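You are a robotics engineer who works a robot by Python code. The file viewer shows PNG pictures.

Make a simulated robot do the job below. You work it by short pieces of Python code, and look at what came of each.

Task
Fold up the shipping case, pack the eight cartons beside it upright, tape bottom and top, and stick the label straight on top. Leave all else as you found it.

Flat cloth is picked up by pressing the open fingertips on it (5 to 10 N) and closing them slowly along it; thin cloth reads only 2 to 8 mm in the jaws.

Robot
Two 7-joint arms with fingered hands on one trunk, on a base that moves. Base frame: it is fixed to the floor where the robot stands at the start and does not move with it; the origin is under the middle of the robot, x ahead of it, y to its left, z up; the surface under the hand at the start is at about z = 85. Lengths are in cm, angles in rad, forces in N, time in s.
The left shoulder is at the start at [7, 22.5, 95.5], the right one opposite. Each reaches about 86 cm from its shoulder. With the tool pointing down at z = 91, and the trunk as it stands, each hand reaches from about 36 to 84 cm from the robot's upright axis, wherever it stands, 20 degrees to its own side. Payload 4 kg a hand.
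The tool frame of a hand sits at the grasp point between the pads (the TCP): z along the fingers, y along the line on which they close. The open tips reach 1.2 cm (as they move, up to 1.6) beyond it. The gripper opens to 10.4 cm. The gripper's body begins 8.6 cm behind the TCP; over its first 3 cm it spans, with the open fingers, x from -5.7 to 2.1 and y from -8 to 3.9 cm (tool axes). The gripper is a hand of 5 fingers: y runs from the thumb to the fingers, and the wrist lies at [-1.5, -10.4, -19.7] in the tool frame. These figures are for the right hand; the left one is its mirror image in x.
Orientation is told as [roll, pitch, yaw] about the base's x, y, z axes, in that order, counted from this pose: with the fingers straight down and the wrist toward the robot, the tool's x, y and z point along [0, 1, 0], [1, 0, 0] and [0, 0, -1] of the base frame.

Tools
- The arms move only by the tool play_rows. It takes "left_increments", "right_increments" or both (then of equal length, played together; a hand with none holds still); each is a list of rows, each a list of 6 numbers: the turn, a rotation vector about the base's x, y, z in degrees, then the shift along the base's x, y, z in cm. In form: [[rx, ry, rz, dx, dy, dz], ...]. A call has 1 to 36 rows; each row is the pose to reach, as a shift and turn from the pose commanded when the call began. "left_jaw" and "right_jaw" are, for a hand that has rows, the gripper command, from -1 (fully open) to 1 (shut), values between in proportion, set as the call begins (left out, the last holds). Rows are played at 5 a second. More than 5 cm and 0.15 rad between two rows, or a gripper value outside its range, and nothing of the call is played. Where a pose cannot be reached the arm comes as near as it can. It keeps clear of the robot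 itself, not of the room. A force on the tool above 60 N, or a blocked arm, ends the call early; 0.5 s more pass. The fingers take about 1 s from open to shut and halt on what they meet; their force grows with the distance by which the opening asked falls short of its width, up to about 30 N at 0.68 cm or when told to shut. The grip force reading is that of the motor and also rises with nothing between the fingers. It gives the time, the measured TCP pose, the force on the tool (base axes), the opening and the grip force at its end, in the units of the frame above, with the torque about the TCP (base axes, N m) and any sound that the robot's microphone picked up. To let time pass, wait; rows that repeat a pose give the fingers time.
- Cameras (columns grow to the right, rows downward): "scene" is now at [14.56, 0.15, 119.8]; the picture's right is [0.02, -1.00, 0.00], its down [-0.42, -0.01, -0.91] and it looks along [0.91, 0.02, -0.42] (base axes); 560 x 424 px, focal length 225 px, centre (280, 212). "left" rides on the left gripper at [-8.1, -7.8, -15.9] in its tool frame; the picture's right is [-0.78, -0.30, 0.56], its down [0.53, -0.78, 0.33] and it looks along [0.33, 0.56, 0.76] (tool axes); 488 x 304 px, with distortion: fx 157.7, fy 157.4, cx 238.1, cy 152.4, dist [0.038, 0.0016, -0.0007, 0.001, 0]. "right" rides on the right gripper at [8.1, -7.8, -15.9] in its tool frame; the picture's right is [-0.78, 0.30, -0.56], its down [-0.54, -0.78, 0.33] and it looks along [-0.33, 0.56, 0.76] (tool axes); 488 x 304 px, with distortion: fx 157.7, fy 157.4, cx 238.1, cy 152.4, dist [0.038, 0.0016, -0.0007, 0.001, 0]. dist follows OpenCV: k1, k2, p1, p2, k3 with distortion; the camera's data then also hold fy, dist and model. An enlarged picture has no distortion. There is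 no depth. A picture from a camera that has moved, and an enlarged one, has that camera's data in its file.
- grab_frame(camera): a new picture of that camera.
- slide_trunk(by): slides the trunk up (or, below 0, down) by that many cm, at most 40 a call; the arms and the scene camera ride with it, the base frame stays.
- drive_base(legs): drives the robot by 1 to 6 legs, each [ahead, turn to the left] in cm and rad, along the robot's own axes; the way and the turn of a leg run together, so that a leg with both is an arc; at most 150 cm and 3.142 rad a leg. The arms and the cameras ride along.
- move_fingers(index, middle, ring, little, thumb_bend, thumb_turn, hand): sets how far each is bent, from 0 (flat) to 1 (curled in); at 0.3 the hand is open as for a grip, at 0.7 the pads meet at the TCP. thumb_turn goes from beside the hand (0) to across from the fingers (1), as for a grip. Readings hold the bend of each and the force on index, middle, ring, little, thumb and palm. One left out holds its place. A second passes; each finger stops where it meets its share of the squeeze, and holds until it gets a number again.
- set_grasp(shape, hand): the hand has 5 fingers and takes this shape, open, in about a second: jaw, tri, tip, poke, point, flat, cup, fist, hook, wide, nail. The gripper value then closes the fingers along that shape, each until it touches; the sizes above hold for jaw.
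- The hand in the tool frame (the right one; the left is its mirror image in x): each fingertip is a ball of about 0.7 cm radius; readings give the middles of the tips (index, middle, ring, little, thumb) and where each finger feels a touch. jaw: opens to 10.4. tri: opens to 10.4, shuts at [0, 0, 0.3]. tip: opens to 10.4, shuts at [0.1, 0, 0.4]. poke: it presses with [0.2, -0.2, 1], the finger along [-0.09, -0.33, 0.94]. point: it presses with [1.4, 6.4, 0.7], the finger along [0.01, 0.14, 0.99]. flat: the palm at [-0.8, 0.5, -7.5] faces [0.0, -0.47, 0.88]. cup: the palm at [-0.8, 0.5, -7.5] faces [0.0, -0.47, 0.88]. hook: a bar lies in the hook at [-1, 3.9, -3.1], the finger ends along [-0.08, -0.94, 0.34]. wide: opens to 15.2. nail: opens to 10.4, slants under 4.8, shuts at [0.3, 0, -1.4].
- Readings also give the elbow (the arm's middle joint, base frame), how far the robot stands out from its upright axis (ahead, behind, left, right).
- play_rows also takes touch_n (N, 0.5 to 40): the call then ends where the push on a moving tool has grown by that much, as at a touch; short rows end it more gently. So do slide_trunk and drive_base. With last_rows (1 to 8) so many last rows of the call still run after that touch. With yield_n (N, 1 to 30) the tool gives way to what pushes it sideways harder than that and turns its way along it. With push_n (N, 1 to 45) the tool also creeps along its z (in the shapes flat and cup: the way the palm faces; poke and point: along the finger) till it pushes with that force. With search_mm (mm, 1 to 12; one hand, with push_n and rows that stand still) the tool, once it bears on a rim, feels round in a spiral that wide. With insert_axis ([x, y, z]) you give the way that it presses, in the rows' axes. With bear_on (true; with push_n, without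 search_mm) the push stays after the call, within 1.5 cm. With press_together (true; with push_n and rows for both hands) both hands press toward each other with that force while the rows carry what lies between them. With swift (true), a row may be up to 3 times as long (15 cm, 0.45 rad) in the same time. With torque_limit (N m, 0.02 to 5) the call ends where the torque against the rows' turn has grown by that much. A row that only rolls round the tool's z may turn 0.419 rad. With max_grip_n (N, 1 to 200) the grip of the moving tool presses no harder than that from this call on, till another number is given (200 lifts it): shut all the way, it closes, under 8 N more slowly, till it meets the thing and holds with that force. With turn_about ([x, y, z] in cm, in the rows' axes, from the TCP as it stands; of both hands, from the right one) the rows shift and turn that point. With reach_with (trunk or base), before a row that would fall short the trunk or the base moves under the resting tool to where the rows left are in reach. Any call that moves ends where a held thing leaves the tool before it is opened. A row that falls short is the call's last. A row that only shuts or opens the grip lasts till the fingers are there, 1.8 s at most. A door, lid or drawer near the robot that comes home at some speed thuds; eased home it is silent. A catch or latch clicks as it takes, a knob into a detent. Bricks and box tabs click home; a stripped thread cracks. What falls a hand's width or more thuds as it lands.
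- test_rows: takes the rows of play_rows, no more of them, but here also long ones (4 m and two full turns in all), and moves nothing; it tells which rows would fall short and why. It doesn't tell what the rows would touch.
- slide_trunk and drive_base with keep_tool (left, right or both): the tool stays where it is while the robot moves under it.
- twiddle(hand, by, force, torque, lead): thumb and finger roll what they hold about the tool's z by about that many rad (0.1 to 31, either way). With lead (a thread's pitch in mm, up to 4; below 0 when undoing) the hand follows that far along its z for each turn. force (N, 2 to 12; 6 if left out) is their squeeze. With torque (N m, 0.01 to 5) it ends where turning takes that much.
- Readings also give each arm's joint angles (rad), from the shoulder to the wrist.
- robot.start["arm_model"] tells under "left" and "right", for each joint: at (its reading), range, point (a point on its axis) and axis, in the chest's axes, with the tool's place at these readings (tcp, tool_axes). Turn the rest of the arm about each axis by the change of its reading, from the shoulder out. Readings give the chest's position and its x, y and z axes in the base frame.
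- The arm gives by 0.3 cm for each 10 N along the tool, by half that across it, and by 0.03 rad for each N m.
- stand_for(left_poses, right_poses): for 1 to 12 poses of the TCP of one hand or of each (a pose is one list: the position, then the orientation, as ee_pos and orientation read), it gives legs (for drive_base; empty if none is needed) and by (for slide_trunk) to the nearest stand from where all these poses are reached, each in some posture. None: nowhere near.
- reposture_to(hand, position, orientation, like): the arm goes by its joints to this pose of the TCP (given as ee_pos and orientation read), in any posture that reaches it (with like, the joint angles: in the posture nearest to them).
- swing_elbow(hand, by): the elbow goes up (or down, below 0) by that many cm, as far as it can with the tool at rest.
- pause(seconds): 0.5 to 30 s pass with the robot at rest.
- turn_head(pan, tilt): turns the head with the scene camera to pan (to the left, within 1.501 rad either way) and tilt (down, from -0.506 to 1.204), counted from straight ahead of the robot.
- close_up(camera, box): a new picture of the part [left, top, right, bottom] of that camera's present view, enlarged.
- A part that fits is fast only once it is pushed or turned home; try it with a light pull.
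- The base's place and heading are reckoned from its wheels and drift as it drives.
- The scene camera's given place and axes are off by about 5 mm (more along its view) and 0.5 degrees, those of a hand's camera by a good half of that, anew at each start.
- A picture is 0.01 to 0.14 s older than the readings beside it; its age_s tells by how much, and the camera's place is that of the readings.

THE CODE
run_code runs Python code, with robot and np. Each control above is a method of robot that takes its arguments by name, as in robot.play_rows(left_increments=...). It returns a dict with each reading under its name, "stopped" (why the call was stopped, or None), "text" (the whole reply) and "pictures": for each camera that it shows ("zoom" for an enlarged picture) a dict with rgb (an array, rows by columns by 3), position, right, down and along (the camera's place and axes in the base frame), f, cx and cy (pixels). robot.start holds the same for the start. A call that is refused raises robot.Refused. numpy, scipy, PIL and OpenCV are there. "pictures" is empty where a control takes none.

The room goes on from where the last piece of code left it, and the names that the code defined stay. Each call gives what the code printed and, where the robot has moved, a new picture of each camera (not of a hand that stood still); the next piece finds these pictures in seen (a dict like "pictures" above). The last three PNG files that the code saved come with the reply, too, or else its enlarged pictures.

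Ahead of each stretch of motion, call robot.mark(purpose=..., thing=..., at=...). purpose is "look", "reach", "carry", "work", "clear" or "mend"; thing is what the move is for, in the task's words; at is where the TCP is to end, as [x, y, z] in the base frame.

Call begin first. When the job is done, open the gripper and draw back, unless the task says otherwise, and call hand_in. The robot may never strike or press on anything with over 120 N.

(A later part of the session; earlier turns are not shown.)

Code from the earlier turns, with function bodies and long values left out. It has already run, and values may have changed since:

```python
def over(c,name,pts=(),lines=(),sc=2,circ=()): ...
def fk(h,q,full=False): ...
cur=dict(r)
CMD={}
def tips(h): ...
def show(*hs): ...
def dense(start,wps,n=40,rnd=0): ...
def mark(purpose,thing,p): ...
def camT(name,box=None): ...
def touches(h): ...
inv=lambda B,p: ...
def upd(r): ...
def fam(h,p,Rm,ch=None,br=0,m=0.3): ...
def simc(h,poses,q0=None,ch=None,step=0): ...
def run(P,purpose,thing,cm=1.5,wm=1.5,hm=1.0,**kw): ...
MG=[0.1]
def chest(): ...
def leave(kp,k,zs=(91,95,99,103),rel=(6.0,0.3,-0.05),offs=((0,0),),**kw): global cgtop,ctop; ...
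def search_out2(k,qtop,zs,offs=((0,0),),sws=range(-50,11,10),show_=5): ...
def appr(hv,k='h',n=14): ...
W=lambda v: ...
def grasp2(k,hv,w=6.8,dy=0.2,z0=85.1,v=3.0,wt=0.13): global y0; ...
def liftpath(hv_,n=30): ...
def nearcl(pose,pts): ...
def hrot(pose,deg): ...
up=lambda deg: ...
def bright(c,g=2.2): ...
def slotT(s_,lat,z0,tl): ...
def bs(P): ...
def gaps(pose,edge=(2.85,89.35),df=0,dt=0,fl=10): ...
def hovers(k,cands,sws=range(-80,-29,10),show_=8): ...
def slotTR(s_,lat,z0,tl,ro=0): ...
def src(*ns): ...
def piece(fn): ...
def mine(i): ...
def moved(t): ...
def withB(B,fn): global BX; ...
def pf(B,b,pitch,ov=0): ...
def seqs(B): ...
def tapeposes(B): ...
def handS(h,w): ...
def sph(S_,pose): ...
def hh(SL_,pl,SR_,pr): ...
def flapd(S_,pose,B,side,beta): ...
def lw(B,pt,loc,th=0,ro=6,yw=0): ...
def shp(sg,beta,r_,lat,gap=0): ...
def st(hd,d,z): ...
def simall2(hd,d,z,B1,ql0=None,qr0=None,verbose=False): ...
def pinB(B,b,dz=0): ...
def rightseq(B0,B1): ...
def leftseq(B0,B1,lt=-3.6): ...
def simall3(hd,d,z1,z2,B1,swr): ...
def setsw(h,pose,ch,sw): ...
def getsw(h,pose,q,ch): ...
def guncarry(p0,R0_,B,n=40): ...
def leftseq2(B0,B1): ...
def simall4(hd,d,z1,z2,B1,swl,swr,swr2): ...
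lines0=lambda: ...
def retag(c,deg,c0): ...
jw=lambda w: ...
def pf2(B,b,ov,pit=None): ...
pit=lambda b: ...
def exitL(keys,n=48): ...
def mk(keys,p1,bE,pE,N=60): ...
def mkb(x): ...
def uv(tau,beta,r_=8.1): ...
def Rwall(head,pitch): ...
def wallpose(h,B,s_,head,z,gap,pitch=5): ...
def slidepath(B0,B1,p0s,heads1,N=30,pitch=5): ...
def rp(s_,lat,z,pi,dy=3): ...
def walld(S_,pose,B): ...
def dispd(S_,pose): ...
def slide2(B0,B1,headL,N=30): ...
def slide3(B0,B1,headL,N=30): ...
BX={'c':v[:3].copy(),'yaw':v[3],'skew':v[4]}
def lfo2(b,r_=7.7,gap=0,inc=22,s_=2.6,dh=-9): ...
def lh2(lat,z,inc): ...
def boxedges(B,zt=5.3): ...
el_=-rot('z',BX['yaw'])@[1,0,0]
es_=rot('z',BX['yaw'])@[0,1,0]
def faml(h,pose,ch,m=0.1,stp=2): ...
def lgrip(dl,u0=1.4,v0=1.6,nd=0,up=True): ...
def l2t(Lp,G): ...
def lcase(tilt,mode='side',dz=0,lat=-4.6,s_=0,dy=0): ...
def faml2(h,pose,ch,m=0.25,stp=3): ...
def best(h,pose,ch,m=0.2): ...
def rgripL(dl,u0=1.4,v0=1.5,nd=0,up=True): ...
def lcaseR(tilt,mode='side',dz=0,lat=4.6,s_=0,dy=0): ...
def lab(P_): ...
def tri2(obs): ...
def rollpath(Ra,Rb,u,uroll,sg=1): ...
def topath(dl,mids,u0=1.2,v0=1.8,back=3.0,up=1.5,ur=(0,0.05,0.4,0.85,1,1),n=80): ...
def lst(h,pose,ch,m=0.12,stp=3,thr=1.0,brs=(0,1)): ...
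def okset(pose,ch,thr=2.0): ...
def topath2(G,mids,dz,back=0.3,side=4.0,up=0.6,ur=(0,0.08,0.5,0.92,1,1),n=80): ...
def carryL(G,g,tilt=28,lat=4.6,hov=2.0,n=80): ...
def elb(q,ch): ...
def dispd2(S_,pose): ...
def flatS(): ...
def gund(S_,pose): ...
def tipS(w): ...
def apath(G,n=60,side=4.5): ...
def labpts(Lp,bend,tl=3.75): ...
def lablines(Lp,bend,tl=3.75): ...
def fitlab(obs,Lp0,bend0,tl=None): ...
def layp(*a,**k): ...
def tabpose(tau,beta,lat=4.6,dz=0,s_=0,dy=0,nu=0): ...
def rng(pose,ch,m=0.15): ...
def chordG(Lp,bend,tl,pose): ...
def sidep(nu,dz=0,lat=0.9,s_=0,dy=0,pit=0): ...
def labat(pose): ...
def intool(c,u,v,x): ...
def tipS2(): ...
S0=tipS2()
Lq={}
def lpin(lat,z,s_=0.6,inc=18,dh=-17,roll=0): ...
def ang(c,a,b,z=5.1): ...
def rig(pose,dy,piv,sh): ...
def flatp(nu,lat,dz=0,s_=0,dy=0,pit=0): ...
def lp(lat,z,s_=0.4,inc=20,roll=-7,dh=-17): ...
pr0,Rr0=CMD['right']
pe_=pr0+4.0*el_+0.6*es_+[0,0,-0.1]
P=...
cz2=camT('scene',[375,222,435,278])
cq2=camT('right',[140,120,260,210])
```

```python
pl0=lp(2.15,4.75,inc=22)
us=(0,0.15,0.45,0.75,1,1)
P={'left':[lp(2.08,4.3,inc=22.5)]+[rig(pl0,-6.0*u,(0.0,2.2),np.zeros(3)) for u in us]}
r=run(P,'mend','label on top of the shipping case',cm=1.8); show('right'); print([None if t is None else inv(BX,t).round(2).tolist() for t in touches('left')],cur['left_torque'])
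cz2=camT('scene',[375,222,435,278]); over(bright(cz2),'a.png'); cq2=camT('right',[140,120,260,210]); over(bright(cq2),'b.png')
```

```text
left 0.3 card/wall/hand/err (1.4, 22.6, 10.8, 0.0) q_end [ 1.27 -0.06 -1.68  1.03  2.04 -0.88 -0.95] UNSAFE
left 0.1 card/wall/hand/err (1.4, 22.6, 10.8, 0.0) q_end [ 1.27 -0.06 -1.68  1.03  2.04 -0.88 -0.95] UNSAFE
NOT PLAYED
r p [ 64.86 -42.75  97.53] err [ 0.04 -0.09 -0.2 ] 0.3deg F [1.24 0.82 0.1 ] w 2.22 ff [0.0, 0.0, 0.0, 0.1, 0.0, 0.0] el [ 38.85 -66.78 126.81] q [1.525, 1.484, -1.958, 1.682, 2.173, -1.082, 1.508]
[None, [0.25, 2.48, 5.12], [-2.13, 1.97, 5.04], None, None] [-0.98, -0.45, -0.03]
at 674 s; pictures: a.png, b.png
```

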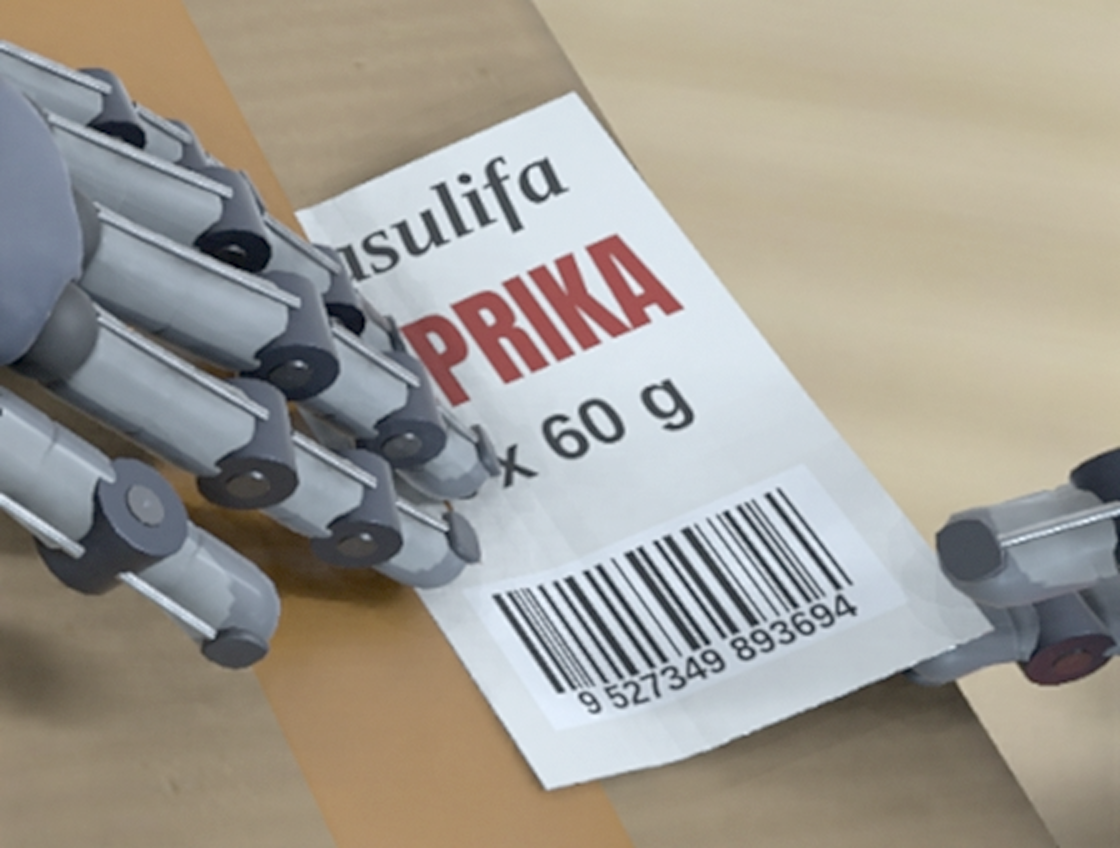

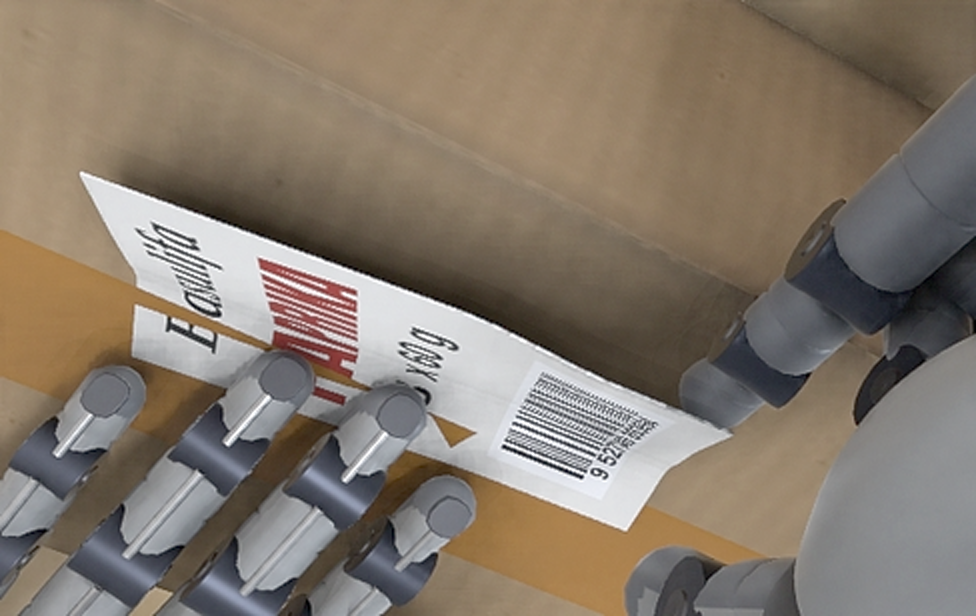

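```python
ch=chest()
for f_ in fam('left',*CMD['left'],ch,0,0.15):
    J=fk('left',f_[3],True)[2]@ch[1].T+ch[0]
    if f_[1]>0: print(f_[0],J[3].round(1),'card %.1f wall %.1f'%(f_[1],f_[2]),f_[3])
for sw in (-20,-10,0):
    q1=setsw('left',CMD['left'],ch,sw); MG[0]=0.1
    print(sw,simc('left',P['left'],q0=q1)[1],[simc('left',dense(CMD['left'],[lp(lat,4.2,s_=s_,inc=23,dh=-12)],5),q0=q1)[1] for lat,s_ in ((4.6,-3),(7.2,-3),(7.2,4.5),(2,4.5))])
```

```text
-10 [ 51.6  12.5 116. ] card 0.5 wall 22.7 [ 1.2  -0.   -1.61  1.16  1.79 -0.84 -0.7 ]
-5 [ 52.   12.5 117.3] card 1.5 wall 22.7 [ 1.25 -0.01 -1.68  1.16  1.88 -0.79 -0.72]
0 [ 52.5  12.3 118.6] card 2.5 wall 22.9 [ 1.3  -0.01 -1.75  1.16  1.97 -0.75 -0.75]
5 [ 52.8  12.1 120. ] card 3.5 wall 23.1 [ 1.34 -0.02 -1.83  1.16  2.06 -0.7  -0.78]
10 [ 53.2  11.8 121.3] card 4.5 wall 23.4 [ 1.39 -0.04 -1.9   1.16  2.17 -0.66 -0.82]
15 [ 53.4  11.3 122.5] card 5.5 wall 23.9 [ 1.43 -0.05 -1.97  1.16  2.28 -0.62 -0.87]
20 [ 53.6  10.8 123.8] card 6.5 wall 24.4 [ 1.47 -0.07 -2.04  1.16  2.4  -0.58 -0.93]
25 [ 53.8  10.1 125. ] card 7.5 wall 25.1 [ 1.51 -0.09 -2.11  1.16  2.53 -0.55 -1.  ]
30 [ 53.9   9.4 126.2] card 8.4 wall 25.8 [ 1.55 -0.12 -2.18  1.16  2.68 -0.53 -1.08]
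-20 (-2.2, 22.8, 10.8, 0.0) [(-2.4, 23.0, 11.0, 0.0), (-2.7, 23.0, 11.0, 0.0), (-3.0, 23.0, 7.2, 0.0), (-1.3, 20.9, 5.7, 0.0)]
-10 (-0.4, 22.5, 10.8, 0.0) [(-0.4, 22.7, 11.0, 0.0), (-0.9, 22.7, 11.0, 0.0), (-0.1, 22.7, 7.2, 0.0), (0.5, 20.9, 5.7, 0.0)]
0 (1.4, 22.6, 10.8, 0.0) [(1.7, 22.9, 11.0, 0.0), (1.0, 22.9, 11.0, 0.0), (2.5, 22.9, 7.2, 0.0), (2.5, 21.7, 5.7, 0.0)]
at 674 s; pictures: none, as the robot has not moved
```

```python
mark('mend','label on top of the shipping case',P['left'][-1][0])
r=upd(robot.swing_elbow(hand='left',by=3.5)); show('left')
r=run(P,'mend','label on top of the shipping case',cm=1.8); show('right'); print([None if t is None else inv(BX,t).round(2).tolist() for t in touches('left')],cur['left_torque'])
cz2=camT('scene',[375,222,435,278]); over(bright(cz2),'a.png'); cq2=camT('right',[140,120,260,210]); over(bright(cq2),'b.png')
```

```text
l p [ 66.05 -25.29  92.81] err [ 0.2  -0.39  1.18] 2.5deg F [ 0.69 -2.13 13.6 ] w 0.0 ff [0.0, 7.2, 6.1, 0.1, 0.0, 0.0] el [ 53.18  11.95 122.23] q [1.415, -0.026, -1.918, 1.185, 2.251, -0.62, -0.874]
left 0.1 card/wall/hand/err (3.7, 23.5, 10.8, 0.0) q_end [ 1.37 -0.08 -1.86  1.02  2.29 -0.8  -1.03] 
l p [ 67.04 -24.99  92.99] err [ 0.05 -0.08  0.64] 1.2deg F [-0.35  0.36  6.8 ] w 0.0 ff [0.0, 5.9, 0.8, 0.0, 0.1, 0.1] el [ 52.75  11.1  118.84] q [1.3, -0.051, -1.721, 1.04, 2.115, -0.852, -0.981]
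r p [ 65.13 -42.77  97.64] err [ 0.31 -0.11 -0.09] 0.2deg F [ 0.45 -0.37 -0.2 ] w 2.56 ff [0.1, 0.0, 0.0, 0.1, 0.0, 0.0] el [ 38.73 -66.56 126.99] q [1.524, 1.484, -1.958, 1.677, 2.175, -1.082, 1.503]
[None, [0.4, 1.93, 5.09], [-2.13, 2.07, 5.21], None, None] [-0.72, -0.19, -0.01]
at 677 s; pictures: scene, right, left, a.png, b.png
```

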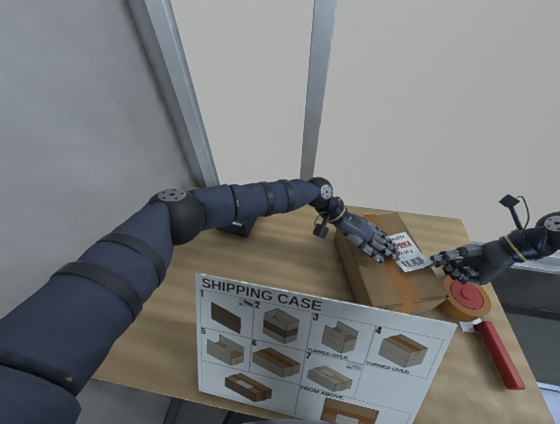

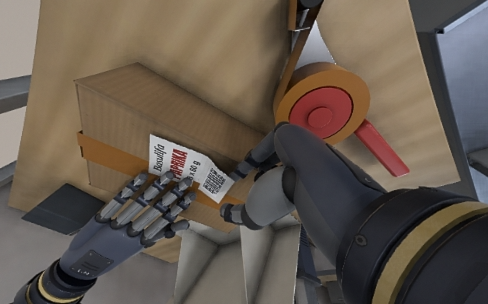

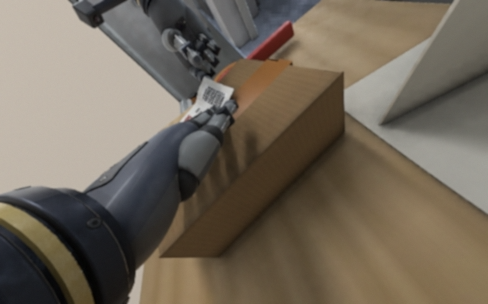

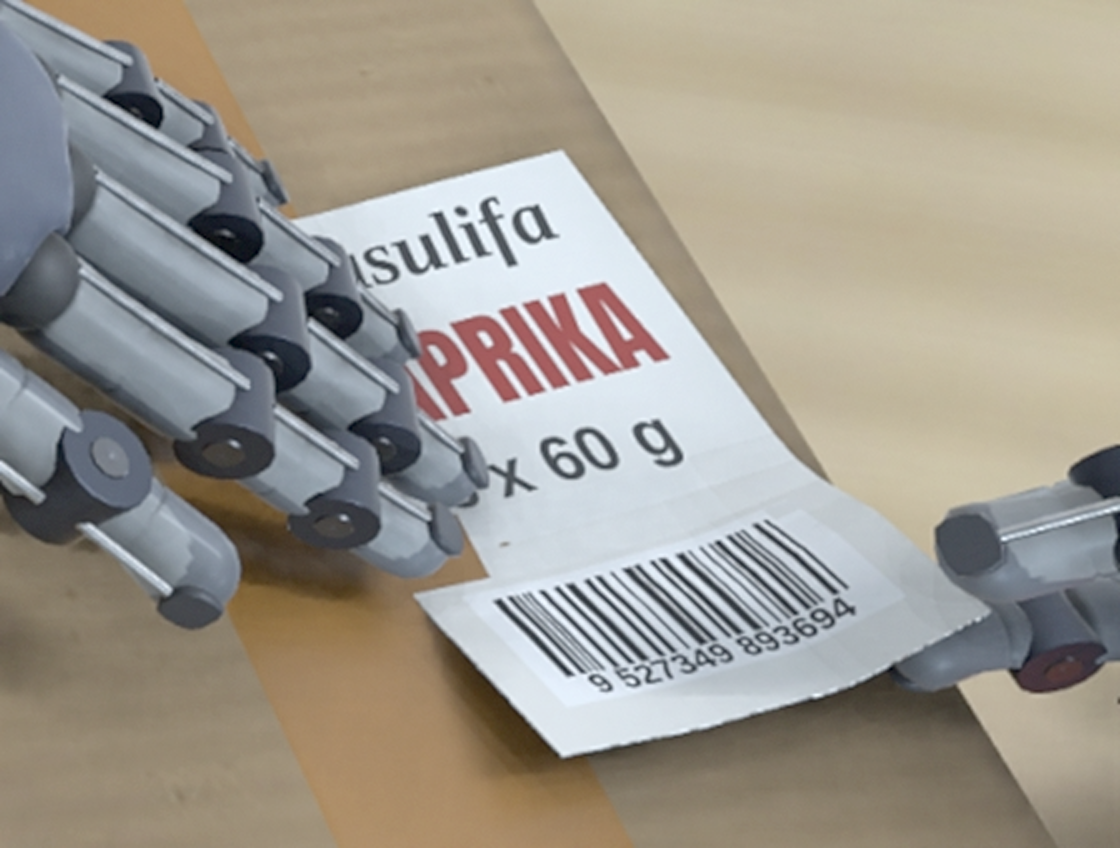

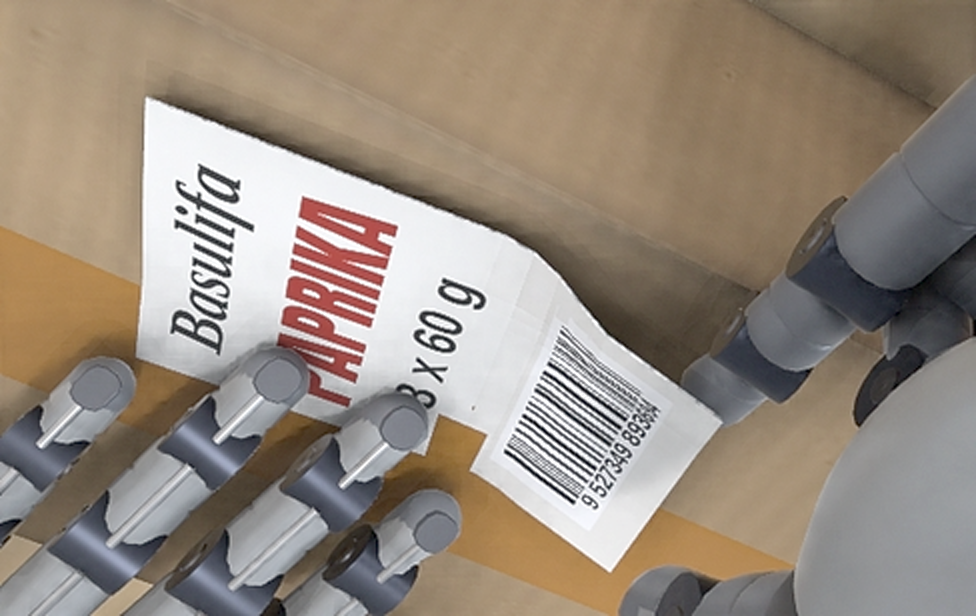

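```python
for k,ob in (('FR',[(cz2,563,150),(cq2,147,97)]),('NL',[(cz2,562,757),(cq2,611,571)]),('NR',[(cz2,990,613),(cq2,722,422)]),('KL',[(cz2,415,595),(cq2,472,468)]),('KR',[(cz2,790,455),(cq2,515,240)])):
    x,e=tri2(ob); Lq[k]=inv(BX,x); print(k,Lq[k],e)
print('hand cam L',ang(cq2,(136,358),(472,468),5.12),'R',ang(cq2,(147,97),(500,234),5.3),'tapeR',ang(cq2,(0,229),(138,285),5.12),ang(cq2,(0,229),(785,570),5.12))
print('scene R',ang(cz2,(563,150),(770,432),5.3),'caseR',ang(cz2,(533,0),(1056,846),5.1),'far edge',ang(cz2,(290,221),(563,150),5.25))
print(simc('left',[CMD['left']]))
```

```text
FR [-6.07  7.62  5.63] 3.0
NL [5.98 1.22 6.35] 3.5
NR [4.93 8.48 7.65] 3.1
KL [2.29 0.98 5.1 ] 3.5
KR [0.57 8.4  5.61] 6.6
hand cam L (array([-5.3 , -0.13]), array([2.14, 0.92]), 8.0) R (array([-6.27,  7.25]), array([0.1 , 7.96]), 6.33) tapeR (array([-8.36,  2.09]), array([-5.66,  2.19]), 2.23) (array([-8.36,  2.09]), array([9.79, 2.01]), -0.24)
scene R (array([-6.15,  7.83]), array([0.14, 8.52]), 6.22) caseR (array([-9.81,  9.14]), array([7.94, 9.25]), 0.36) far edge (array([-5.23,  2.07]), array([-6.18,  7.87]), 99.29)
(array([ 1.3 , -0.06, -1.74,  1.03,  2.11, -0.85, -0.97]), (2.2, 24.5, 12.8, 0.0))
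at 677 s; pictures: none, as the robot has not moved
```

```python
pl0=CMD['left']
P={'left':[(pl0[0]+[0,0,0.8],pl0[1]),(pl0[0]+[0,0,1.7],pl0[1]),lp(0.8,7.2,inc=22,dh=-20),lp(-1.2,7.6,inc=22,dh=-17),lp(-2.4,7.7,inc=22,dh=-15)]}
r=run(P,'mend','label on top of the shipping case',cm=1.8); show('right'); print(cur.get('right_touch'))
cz2=camT('scene',[375,222,435,278]); over(bright(cz2),'a.png'); cq2=camT('right',[140,120,260,210]); over(bright(cq2),'b.png'); cl2=camT('left',[150,50,280,140]); over(bright(cl2),'c.png')
```

```text
left 0.1 card/wall/hand/err (2.7, 17.4, 8.3, 0.0) q_end [ 1.43  0.15 -1.83  1.42  2.01 -0.65 -0.64] 
l p [ 64.14 -20.9   95.6 ] err [-0.06 -0.09  0.3 ] 0.4deg F [-1.02 -0.05 -0.3 ] w 0.0 ff [0.1, 0.0, 0.0, 0.1, 0.0, 0.0] el [ 52.11  18.1  121.29] q [1.379, 0.164, -1.745, 1.431, 1.906, -0.714, -0.588]
r p [ 65.18 -42.83  97.61] err [ 0.35 -0.17 -0.12] 0.4deg F [ 0.39  0.55 -0.5 ] w 2.6 ff [0.0, 0.0, 0.0, 0.0, 0.0, 0.0] el [ 38.72 -66.69 126.85] q [1.529, 1.487, -1.955, 1.681, 2.173, -1.089, 1.508]
None
at 678 s; pictures: scene, left, a.png, b.png, c.png
```

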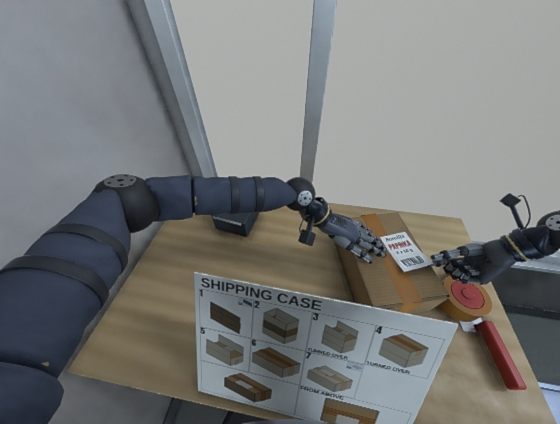

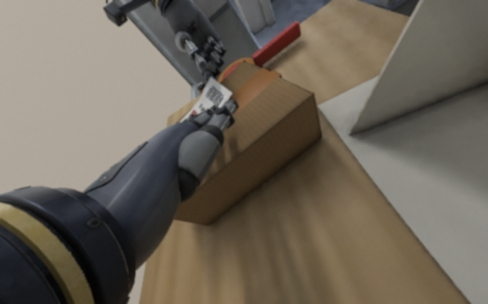

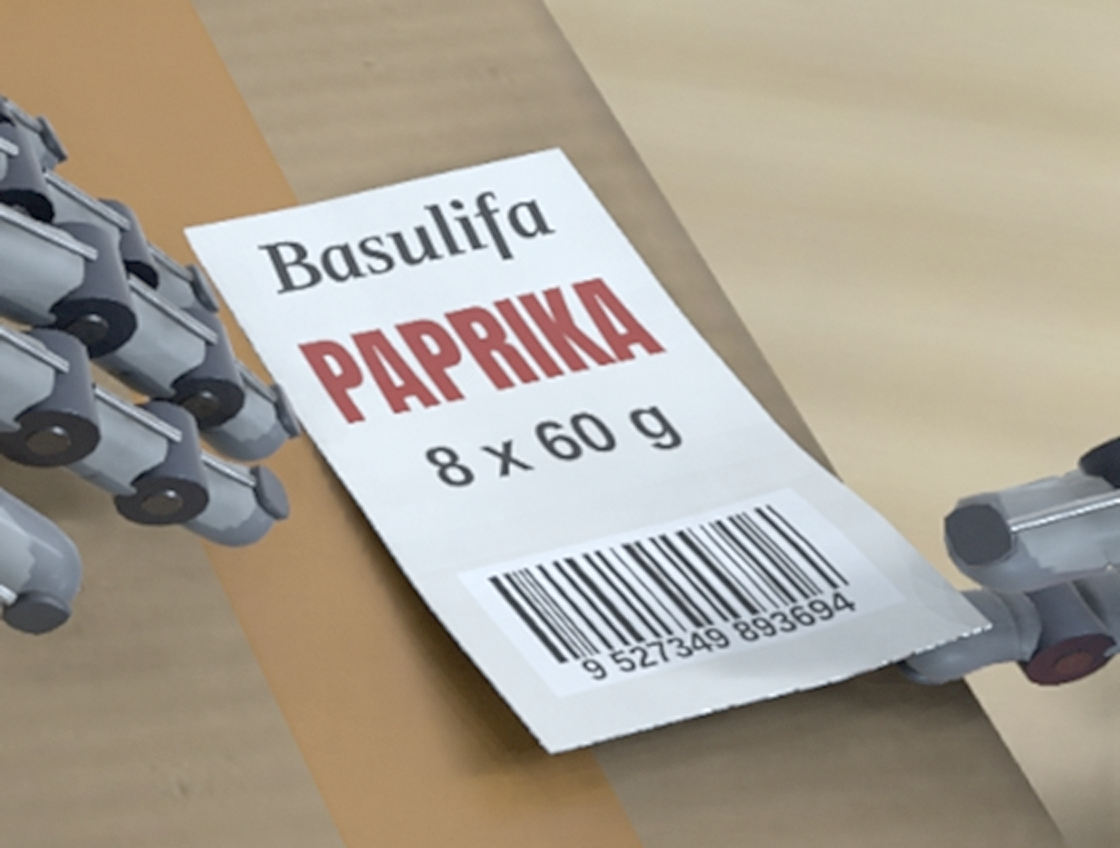

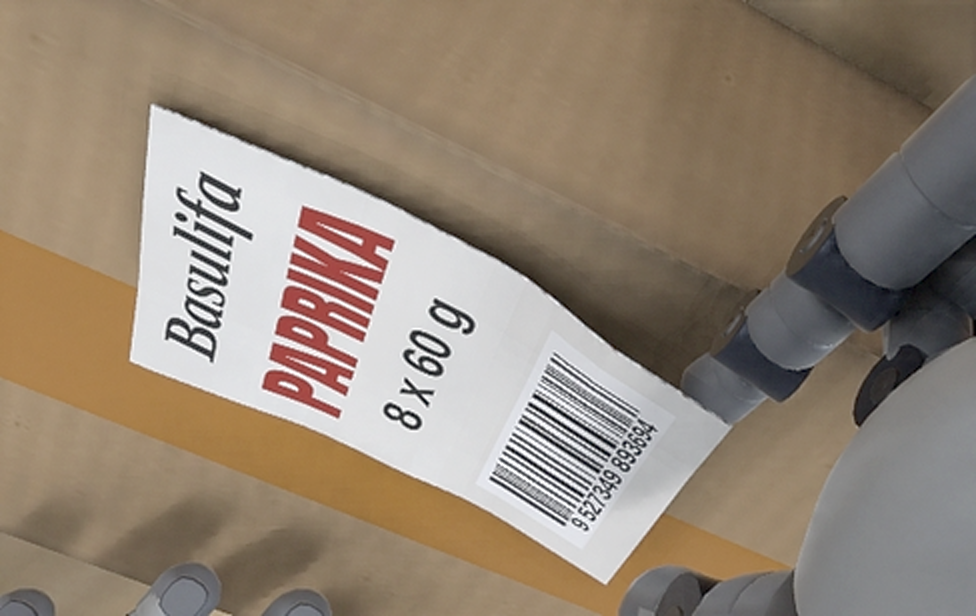

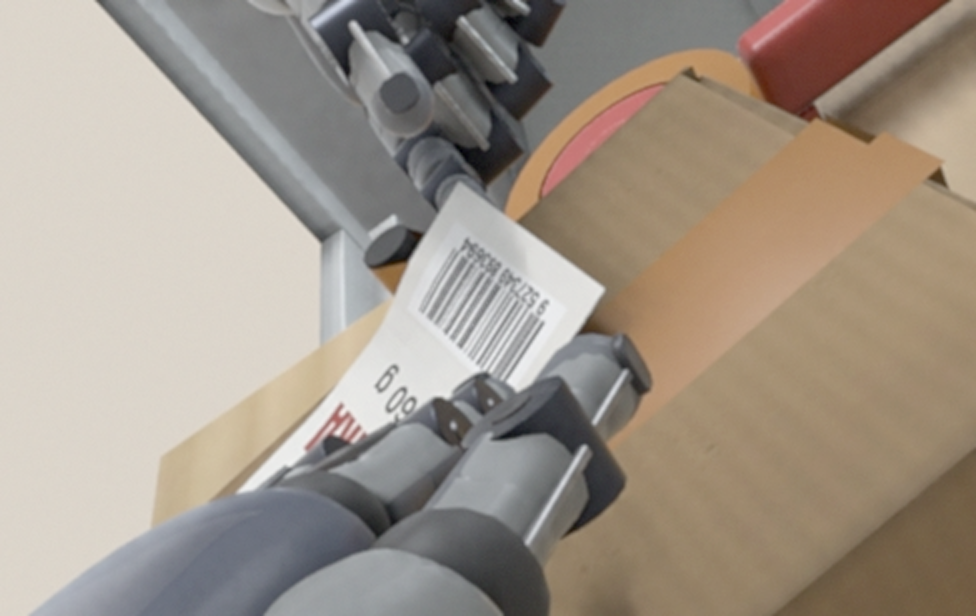

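```python
for k,ob in (('FL',[(cz2,184,229),(cq2,131,361)]),('FR',[(cz2,558,148),(cq2,152,103)]),('NL',[(cz2,553,753),(cq2,606,583),(cl2,605,289)]),('NR',[(cz2,992,627),(cq2,727,423),(cl2,460,183)]),('P top-left',[(cz2,299,345),(cq2,262,374)]),('P bottom',[(cz2,350,423),(cq2,336,418)]),('A top',[(cz2,603,279),(cq2,304,206)]),('A bot',[(cz2,666,351),(cq2,395,238)]),('bar TL',[(cz2,490,579),(cq2,489,484)]),('bar TR',[(cz2,774,506),(cq2,556,352)]),('8',[(cz2,450,467),(cq2,403,416)])):
    x,e=tri2(ob); Lq[k]=inv(BX,x); print(k,Lq[k],e)
print('index',inv(BX,tips('right')[0]),'thumb',inv(BX,tips('right')[4]))
```

```text
FL [-5.23 -0.05  5.22] 2.1
FR [-5.98  7.45  5.51] 2.2
NL [6.01 0.92 6.38] 3.0
NR [5.16 8.35 7.4 ] 4.4
P top-left [-2.67  1.09  5.04] 2.7
P bottom [-0.85  1.1   5.33] 3.3
A top [-3.07  6.82  5.56] 2.5
A bot [-1.42  7.13  5.63] 2.2
bar TL [2.64 1.77 5.85] 3.0
bar TR [2.1  6.9  6.28] 2.8
8 [0.32 2.31 5.51] 2.6
index [4.87 8.21 6.38] thumb [ 5.16  7.   10.2 ]
at 678 s; pictures: none, as the robot has not moved
```

```python
pr0,Rr0=CMD['right']; sh=-0.75*es_-1.05*el_+[0,0,-0.05]
P={'right':[(pr0+sh*u,Rr0) for u in (0.3,0.7,1,1)]}; print([walld(S0,x,BX) for x in P['right']])
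r=run(P,'mend','label')
cz3=camT('scene',[375,222,435,278]); over(bright(cz3),'c.png')
for i in range(3):
    r=upd(robot.move_fingers(thumb_bend=0.72,hand='right')); print(cur['right_finger forces'],cur['right_fingertips'][0],cur['right_fingertips'][4])
    if cur['right_finger forces'][4]>1.0: break
cz2=camT('scene',[375,222,435,278]); over(bright(cz2),'a.png'); cq2=camT('right',[140,120,260,210]); over(bright(cq2),'b.png')
```

```text
[1.0, 0.9, 0.7, 0.7]
right 0.1 card/wall/hand/err (16.8, 2.5, 21.5, 0.0) q_end [ 1.53  1.47 -1.96  1.7   2.17 -1.07  1.54] 
r p [ 65.37 -41.49  97.67] err [ 0.14 -0.05 -0.01] 0.4deg F [ 0.16  0.38 -0.1 ] w 2.6 ff [0.0, 0.0, 0.0, 0.1, 0.0, 0.1] el [ 39.48 -65.94 126.81] q [1.524, 1.466, -1.951, 1.698, 2.164, -1.068, 1.539]
[0.0, 0.0, 0.0, 0.0, 0.1, 0.0] [0.13, 0.66, 0.47] [-0.16, -2.15, 0.29]
[0.4, 0.1, 0.0, 0.1, 0.8, 0.0] [0.18, 0.75, 0.52] [-0.03, -0.63, 0.18]
[1.1, 0.0, 0.1, 0.1, 0.7, 0.0] [0.18, 0.75, 0.52] [0.02, -0.49, 0.15]
at 684 s; pictures: scene, right, c.png, a.png, b.png
```

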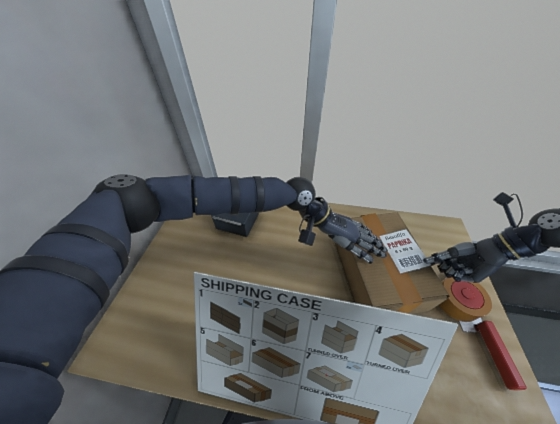

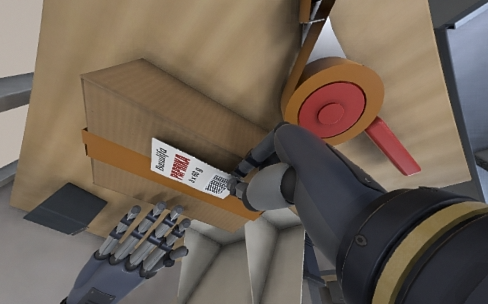

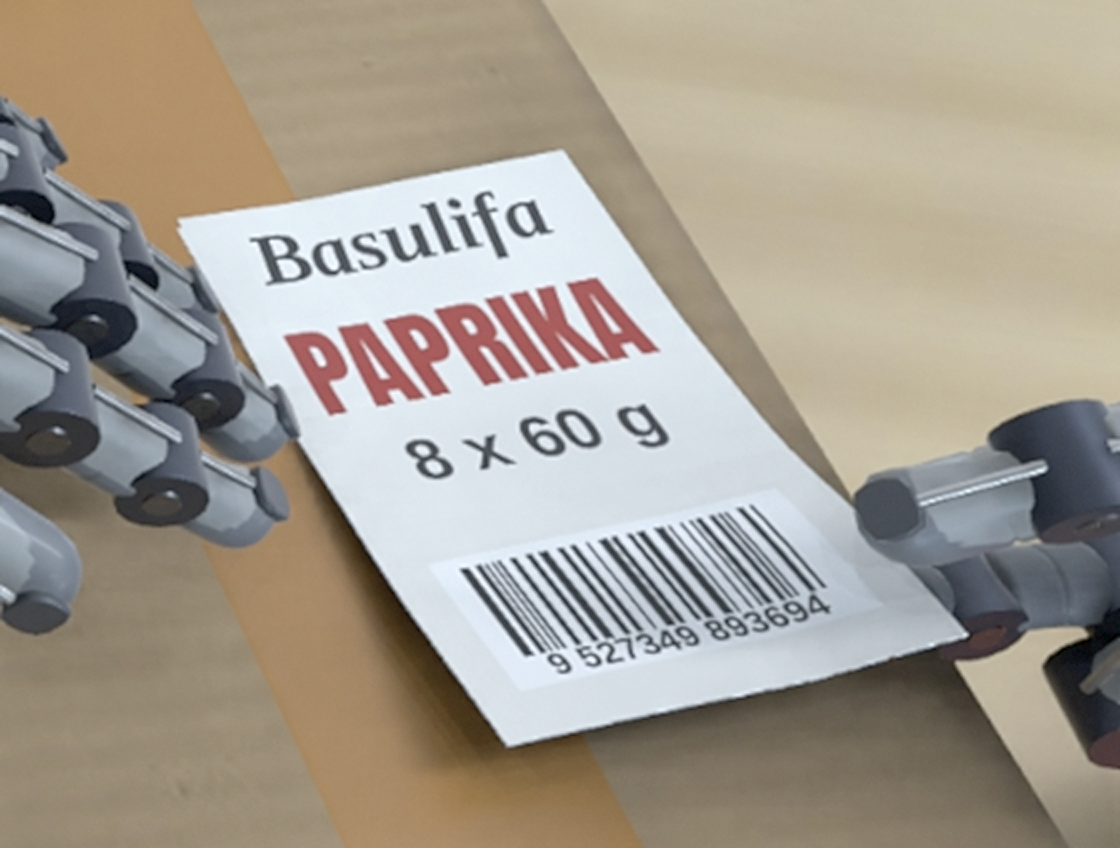

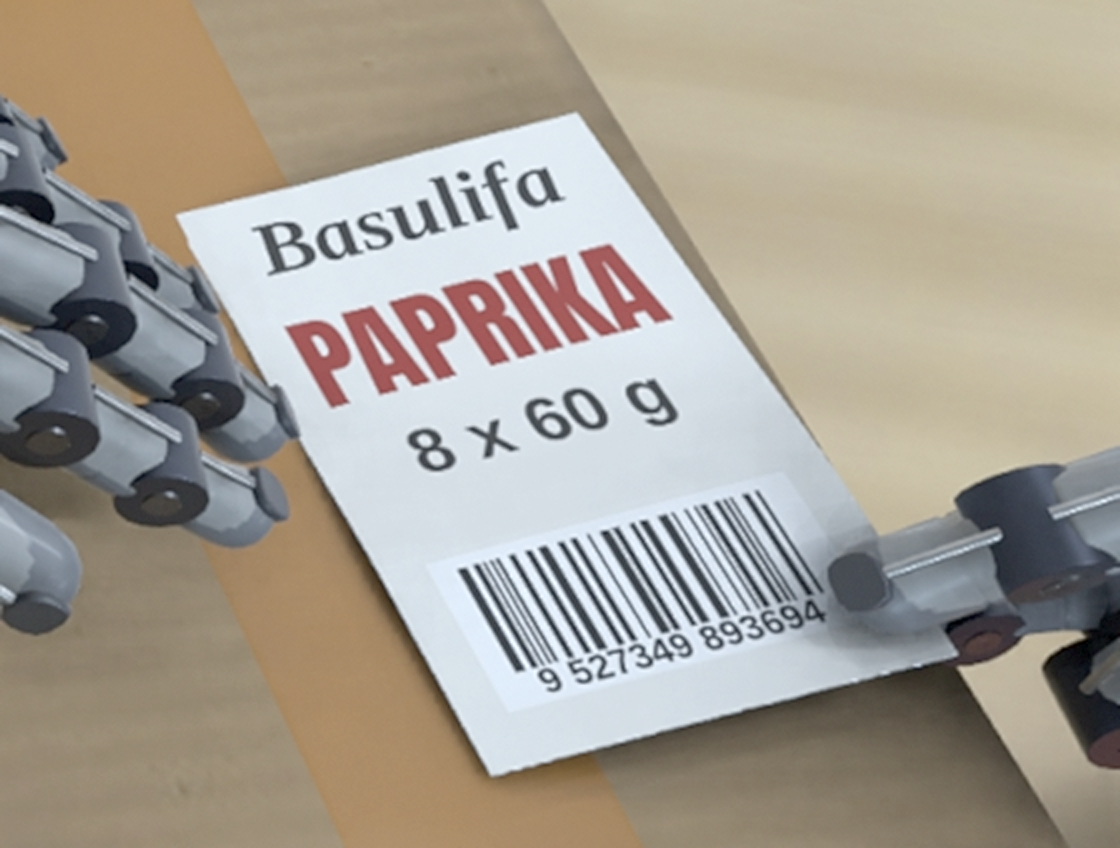

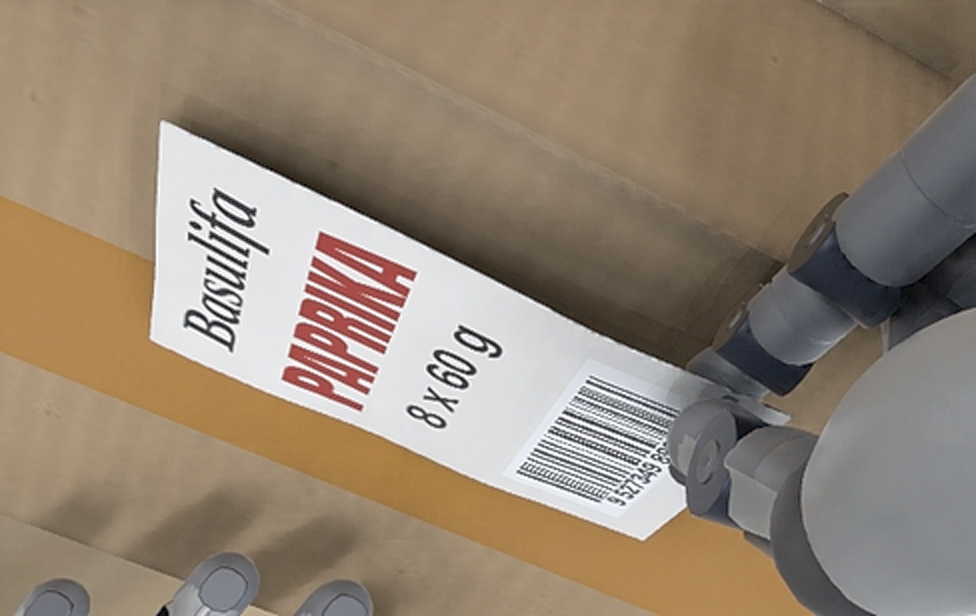

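```python
for k,ob in (('FL',[(cz2,176,215),(cq2,150,338)]),('FR',[(cz2,576,112),(cq2,162,121)]),('NL',[(cz2,492,776),(cq2,644,540)]),('NR',[(cz2,956,656),(cq2,789,419)])):
    x,e=tri2(ob); Lq[k]=inv(BX,x); print(k,Lq[k],e)
print('scene L',ang(cz2,(176,215),(492,776),5.25),'caseR',ang(cz2,(543,0),(1063,846),5.1),'tapeR',ang(cz2,(191,0),(641,846),5.1))
print('hand L',ang(cq2,(150,338),(644,540),5.25),'tapeL',ang(cq2,(0,352),(640,616),5.1))
print('index',inv(BX,tips('right')[0]),cur.get('right_touch'))
```

```text
FL [-5.6  -0.03  5.16] 2.4
FR [-5.98  7.32  6.63] 1.7
NL [5.86 0.45 5.35] 2.5
NR [5.47 7.75 7.1 ] 2.9
scene L (array([-5.44, -0.1 ]), array([5.87, 0.52]), 3.14) caseR (array([-9.58,  9.15]), array([8.05, 9.18]), 0.1) tapeR (array([-10.4 ,   2.34]), array([7.25, 2.43]), 0.3)
hand L (array([-5.66,  0.03]), array([5.81, 0.25]), 1.1) tapeL (array([-8.53, -2.72]), array([ 7.25, -2.92]), -0.71)
index [4.25 6.98 6.33] [[0.1, 0.34, 0.3], None, None, None, [0.12, 0.21, 0.19]]
at 684 s; pictures: none, as the robot has not moved
```

```python
pr0=CMD['right']; pv=inv(BX,tips('right')[0])[:2]
P={'right':[rig(pr0,-2.8*u,pv,np.array([0.05,0.4,0.0])*u) for u in (0.25,0.6,0.9,1)]}
r=run(P,'mend','label on top of the shipping case')
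cz3=camT('scene',[375,222,435,278]); over(bright(cz3),'c.png')
r=upd(robot.move_fingers(thumb_bend=0.5,hand='right')); print(cur['right_finger forces'],cur['right_fingertips'][0],cur['right_fingertips'][4],cur.get('right_touch'))
cz2=camT('scene',[375,222,435,278]); over(bright(cz2),'a.png'); cq2=camT('right',[140,120,260,210]); over(bright(cq2),'b.png')
```

```text
right 0.1 card/wall/hand/err (16.8, 2.4, 21.5, 0.0) q_end [ 1.52  1.49 -1.95  1.71  2.16 -1.05  1.57] 
r p [ 65.34 -41.98  97.63] err [ 0.05 -0.16 -0.05] 0.2deg F [ 1.03  0.15 -0.2 ] w 0.0 ff [1.2, 0.1, 0.1, 0.0, 1.2, 0.1] el [ 38.66 -66.68 126.93] q [1.522, 1.489, -1.948, 1.712, 2.159, -1.049, 1.571]
[0.9, 0.0, 0.0, 0.0, 0.0, 0.1] [0.12, 0.63, 0.52] [-0.03, -2.23, 0.34] [[0.16, 0.18, 0.4], None, None, None, None]
at 686 s; pictures: scene, right, c.png, a.png, b.png
```

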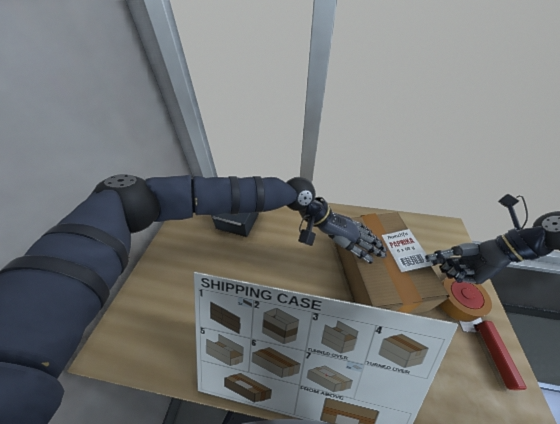

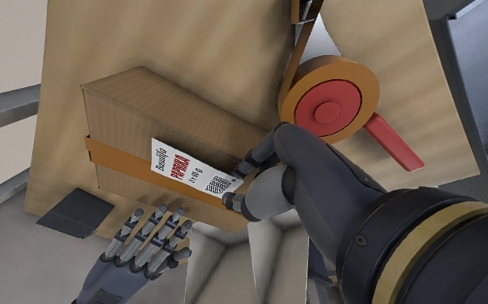

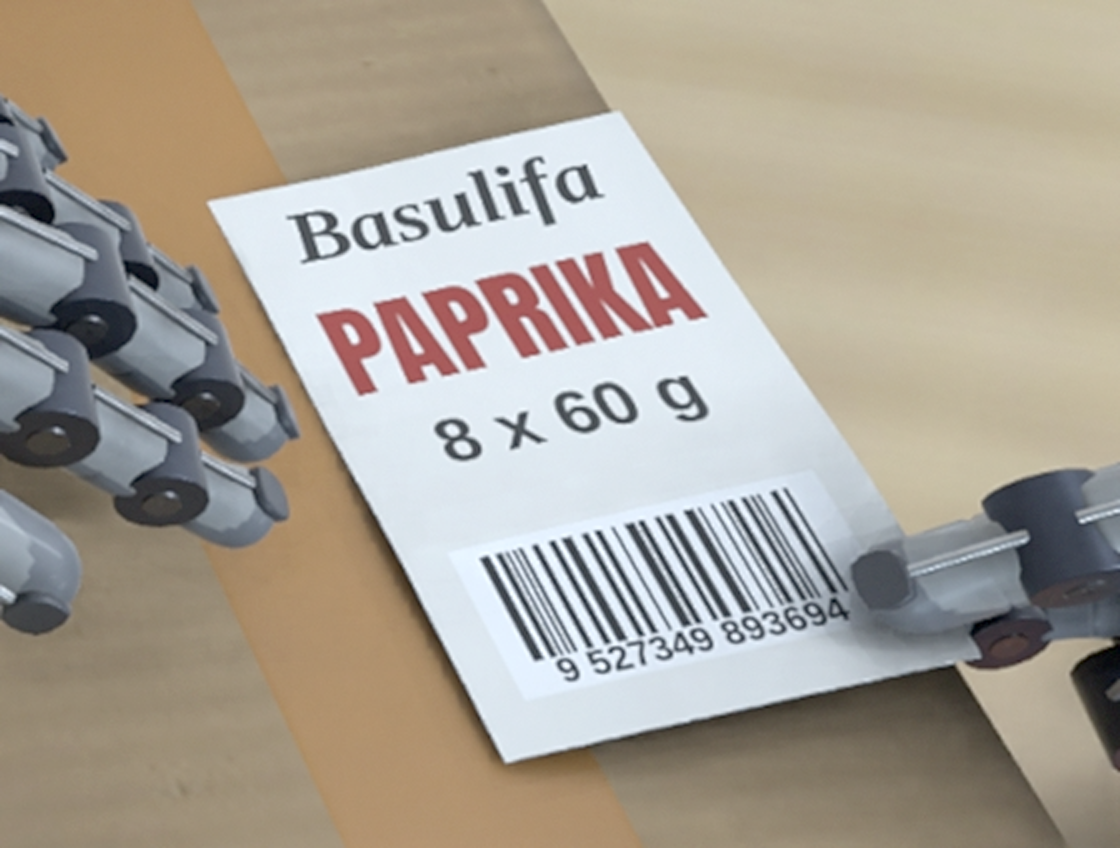

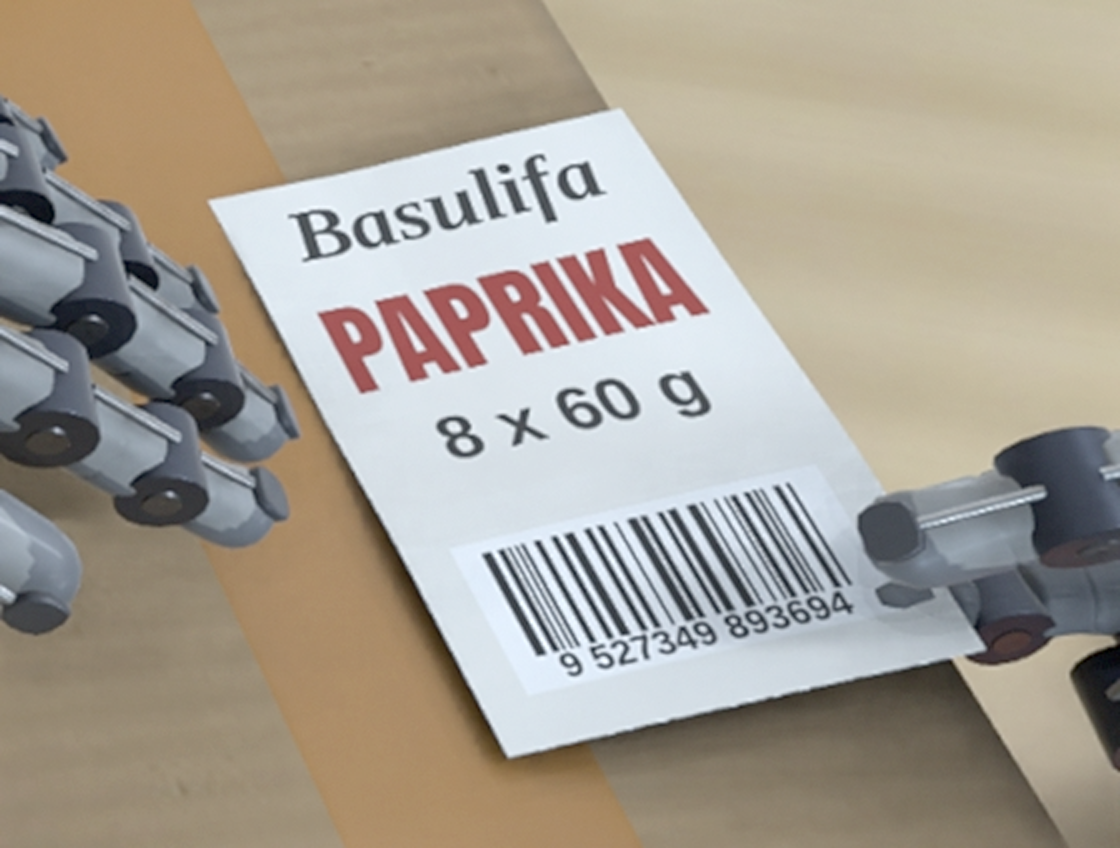

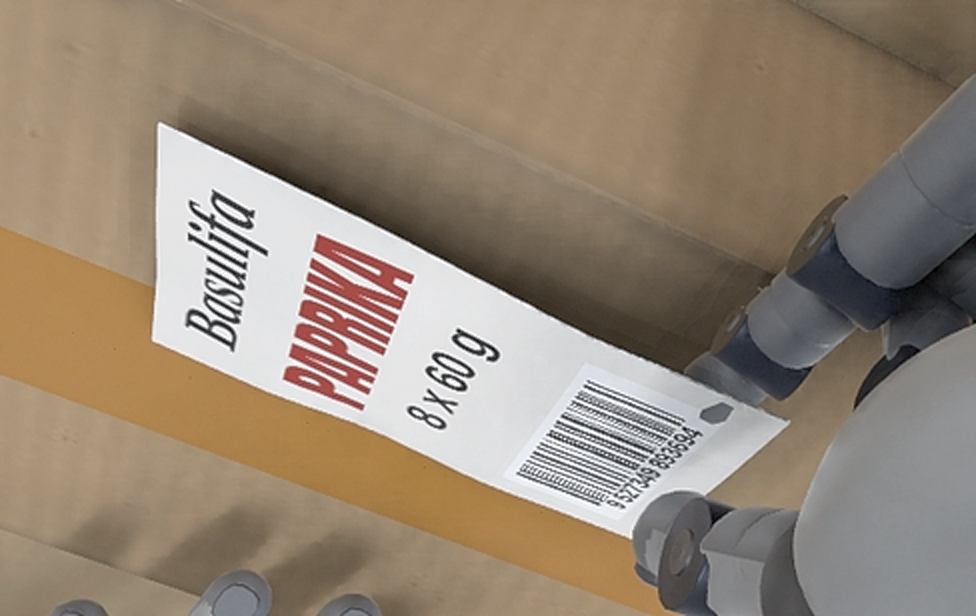

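```python
mark('clear','label',CMD['right'][0])
r=upd(robot.move_fingers(thumb_bend=0.3,hand='right')); print(cur['right_finger forces'],cur['right_fingertips'][0],cur['right_fingertips'][4],cur.get('right_touch'),cur['right_width'])
print('scene L',ang(cz2,(208,199),(508,757),5.25))
for k,ob in (('FL',[(cz2,208,199),(cq2,152,341)]),('FR',[(cz2,620,107),(cq2,159,123)]),('NR',[(cz2,985,652),(cq2,790,421)])):
    x,e=tri2(ob); Lq[k]=inv(BX,x); print(k,Lq[k],e)
cz2=camT('scene',[375,222,435,278]); over(bright(cz2),'a.png'); cq2=camT('right',[140,120,260,210]); over(bright(cq2),'b.png')
```

```text
[1.0, 0.0, 0.2, 0.0, 0.0, 0.0] [0.12, 0.63, 0.52] [-0.49, -4.13, 0.39] [[0.03, 0.11, 0.36], None, None, None, None] 3.4
scene L (array([-5.72,  0.63]), array([5.58, 0.93]), 1.52)
FL [-5.85  0.69  5.18] 2.1
FR [-5.97  8.14  6.69] 2.0
NR [5.53 8.16 7.23] 2.2
at 688 s; pictures: scene, right, a.png, b.png
```

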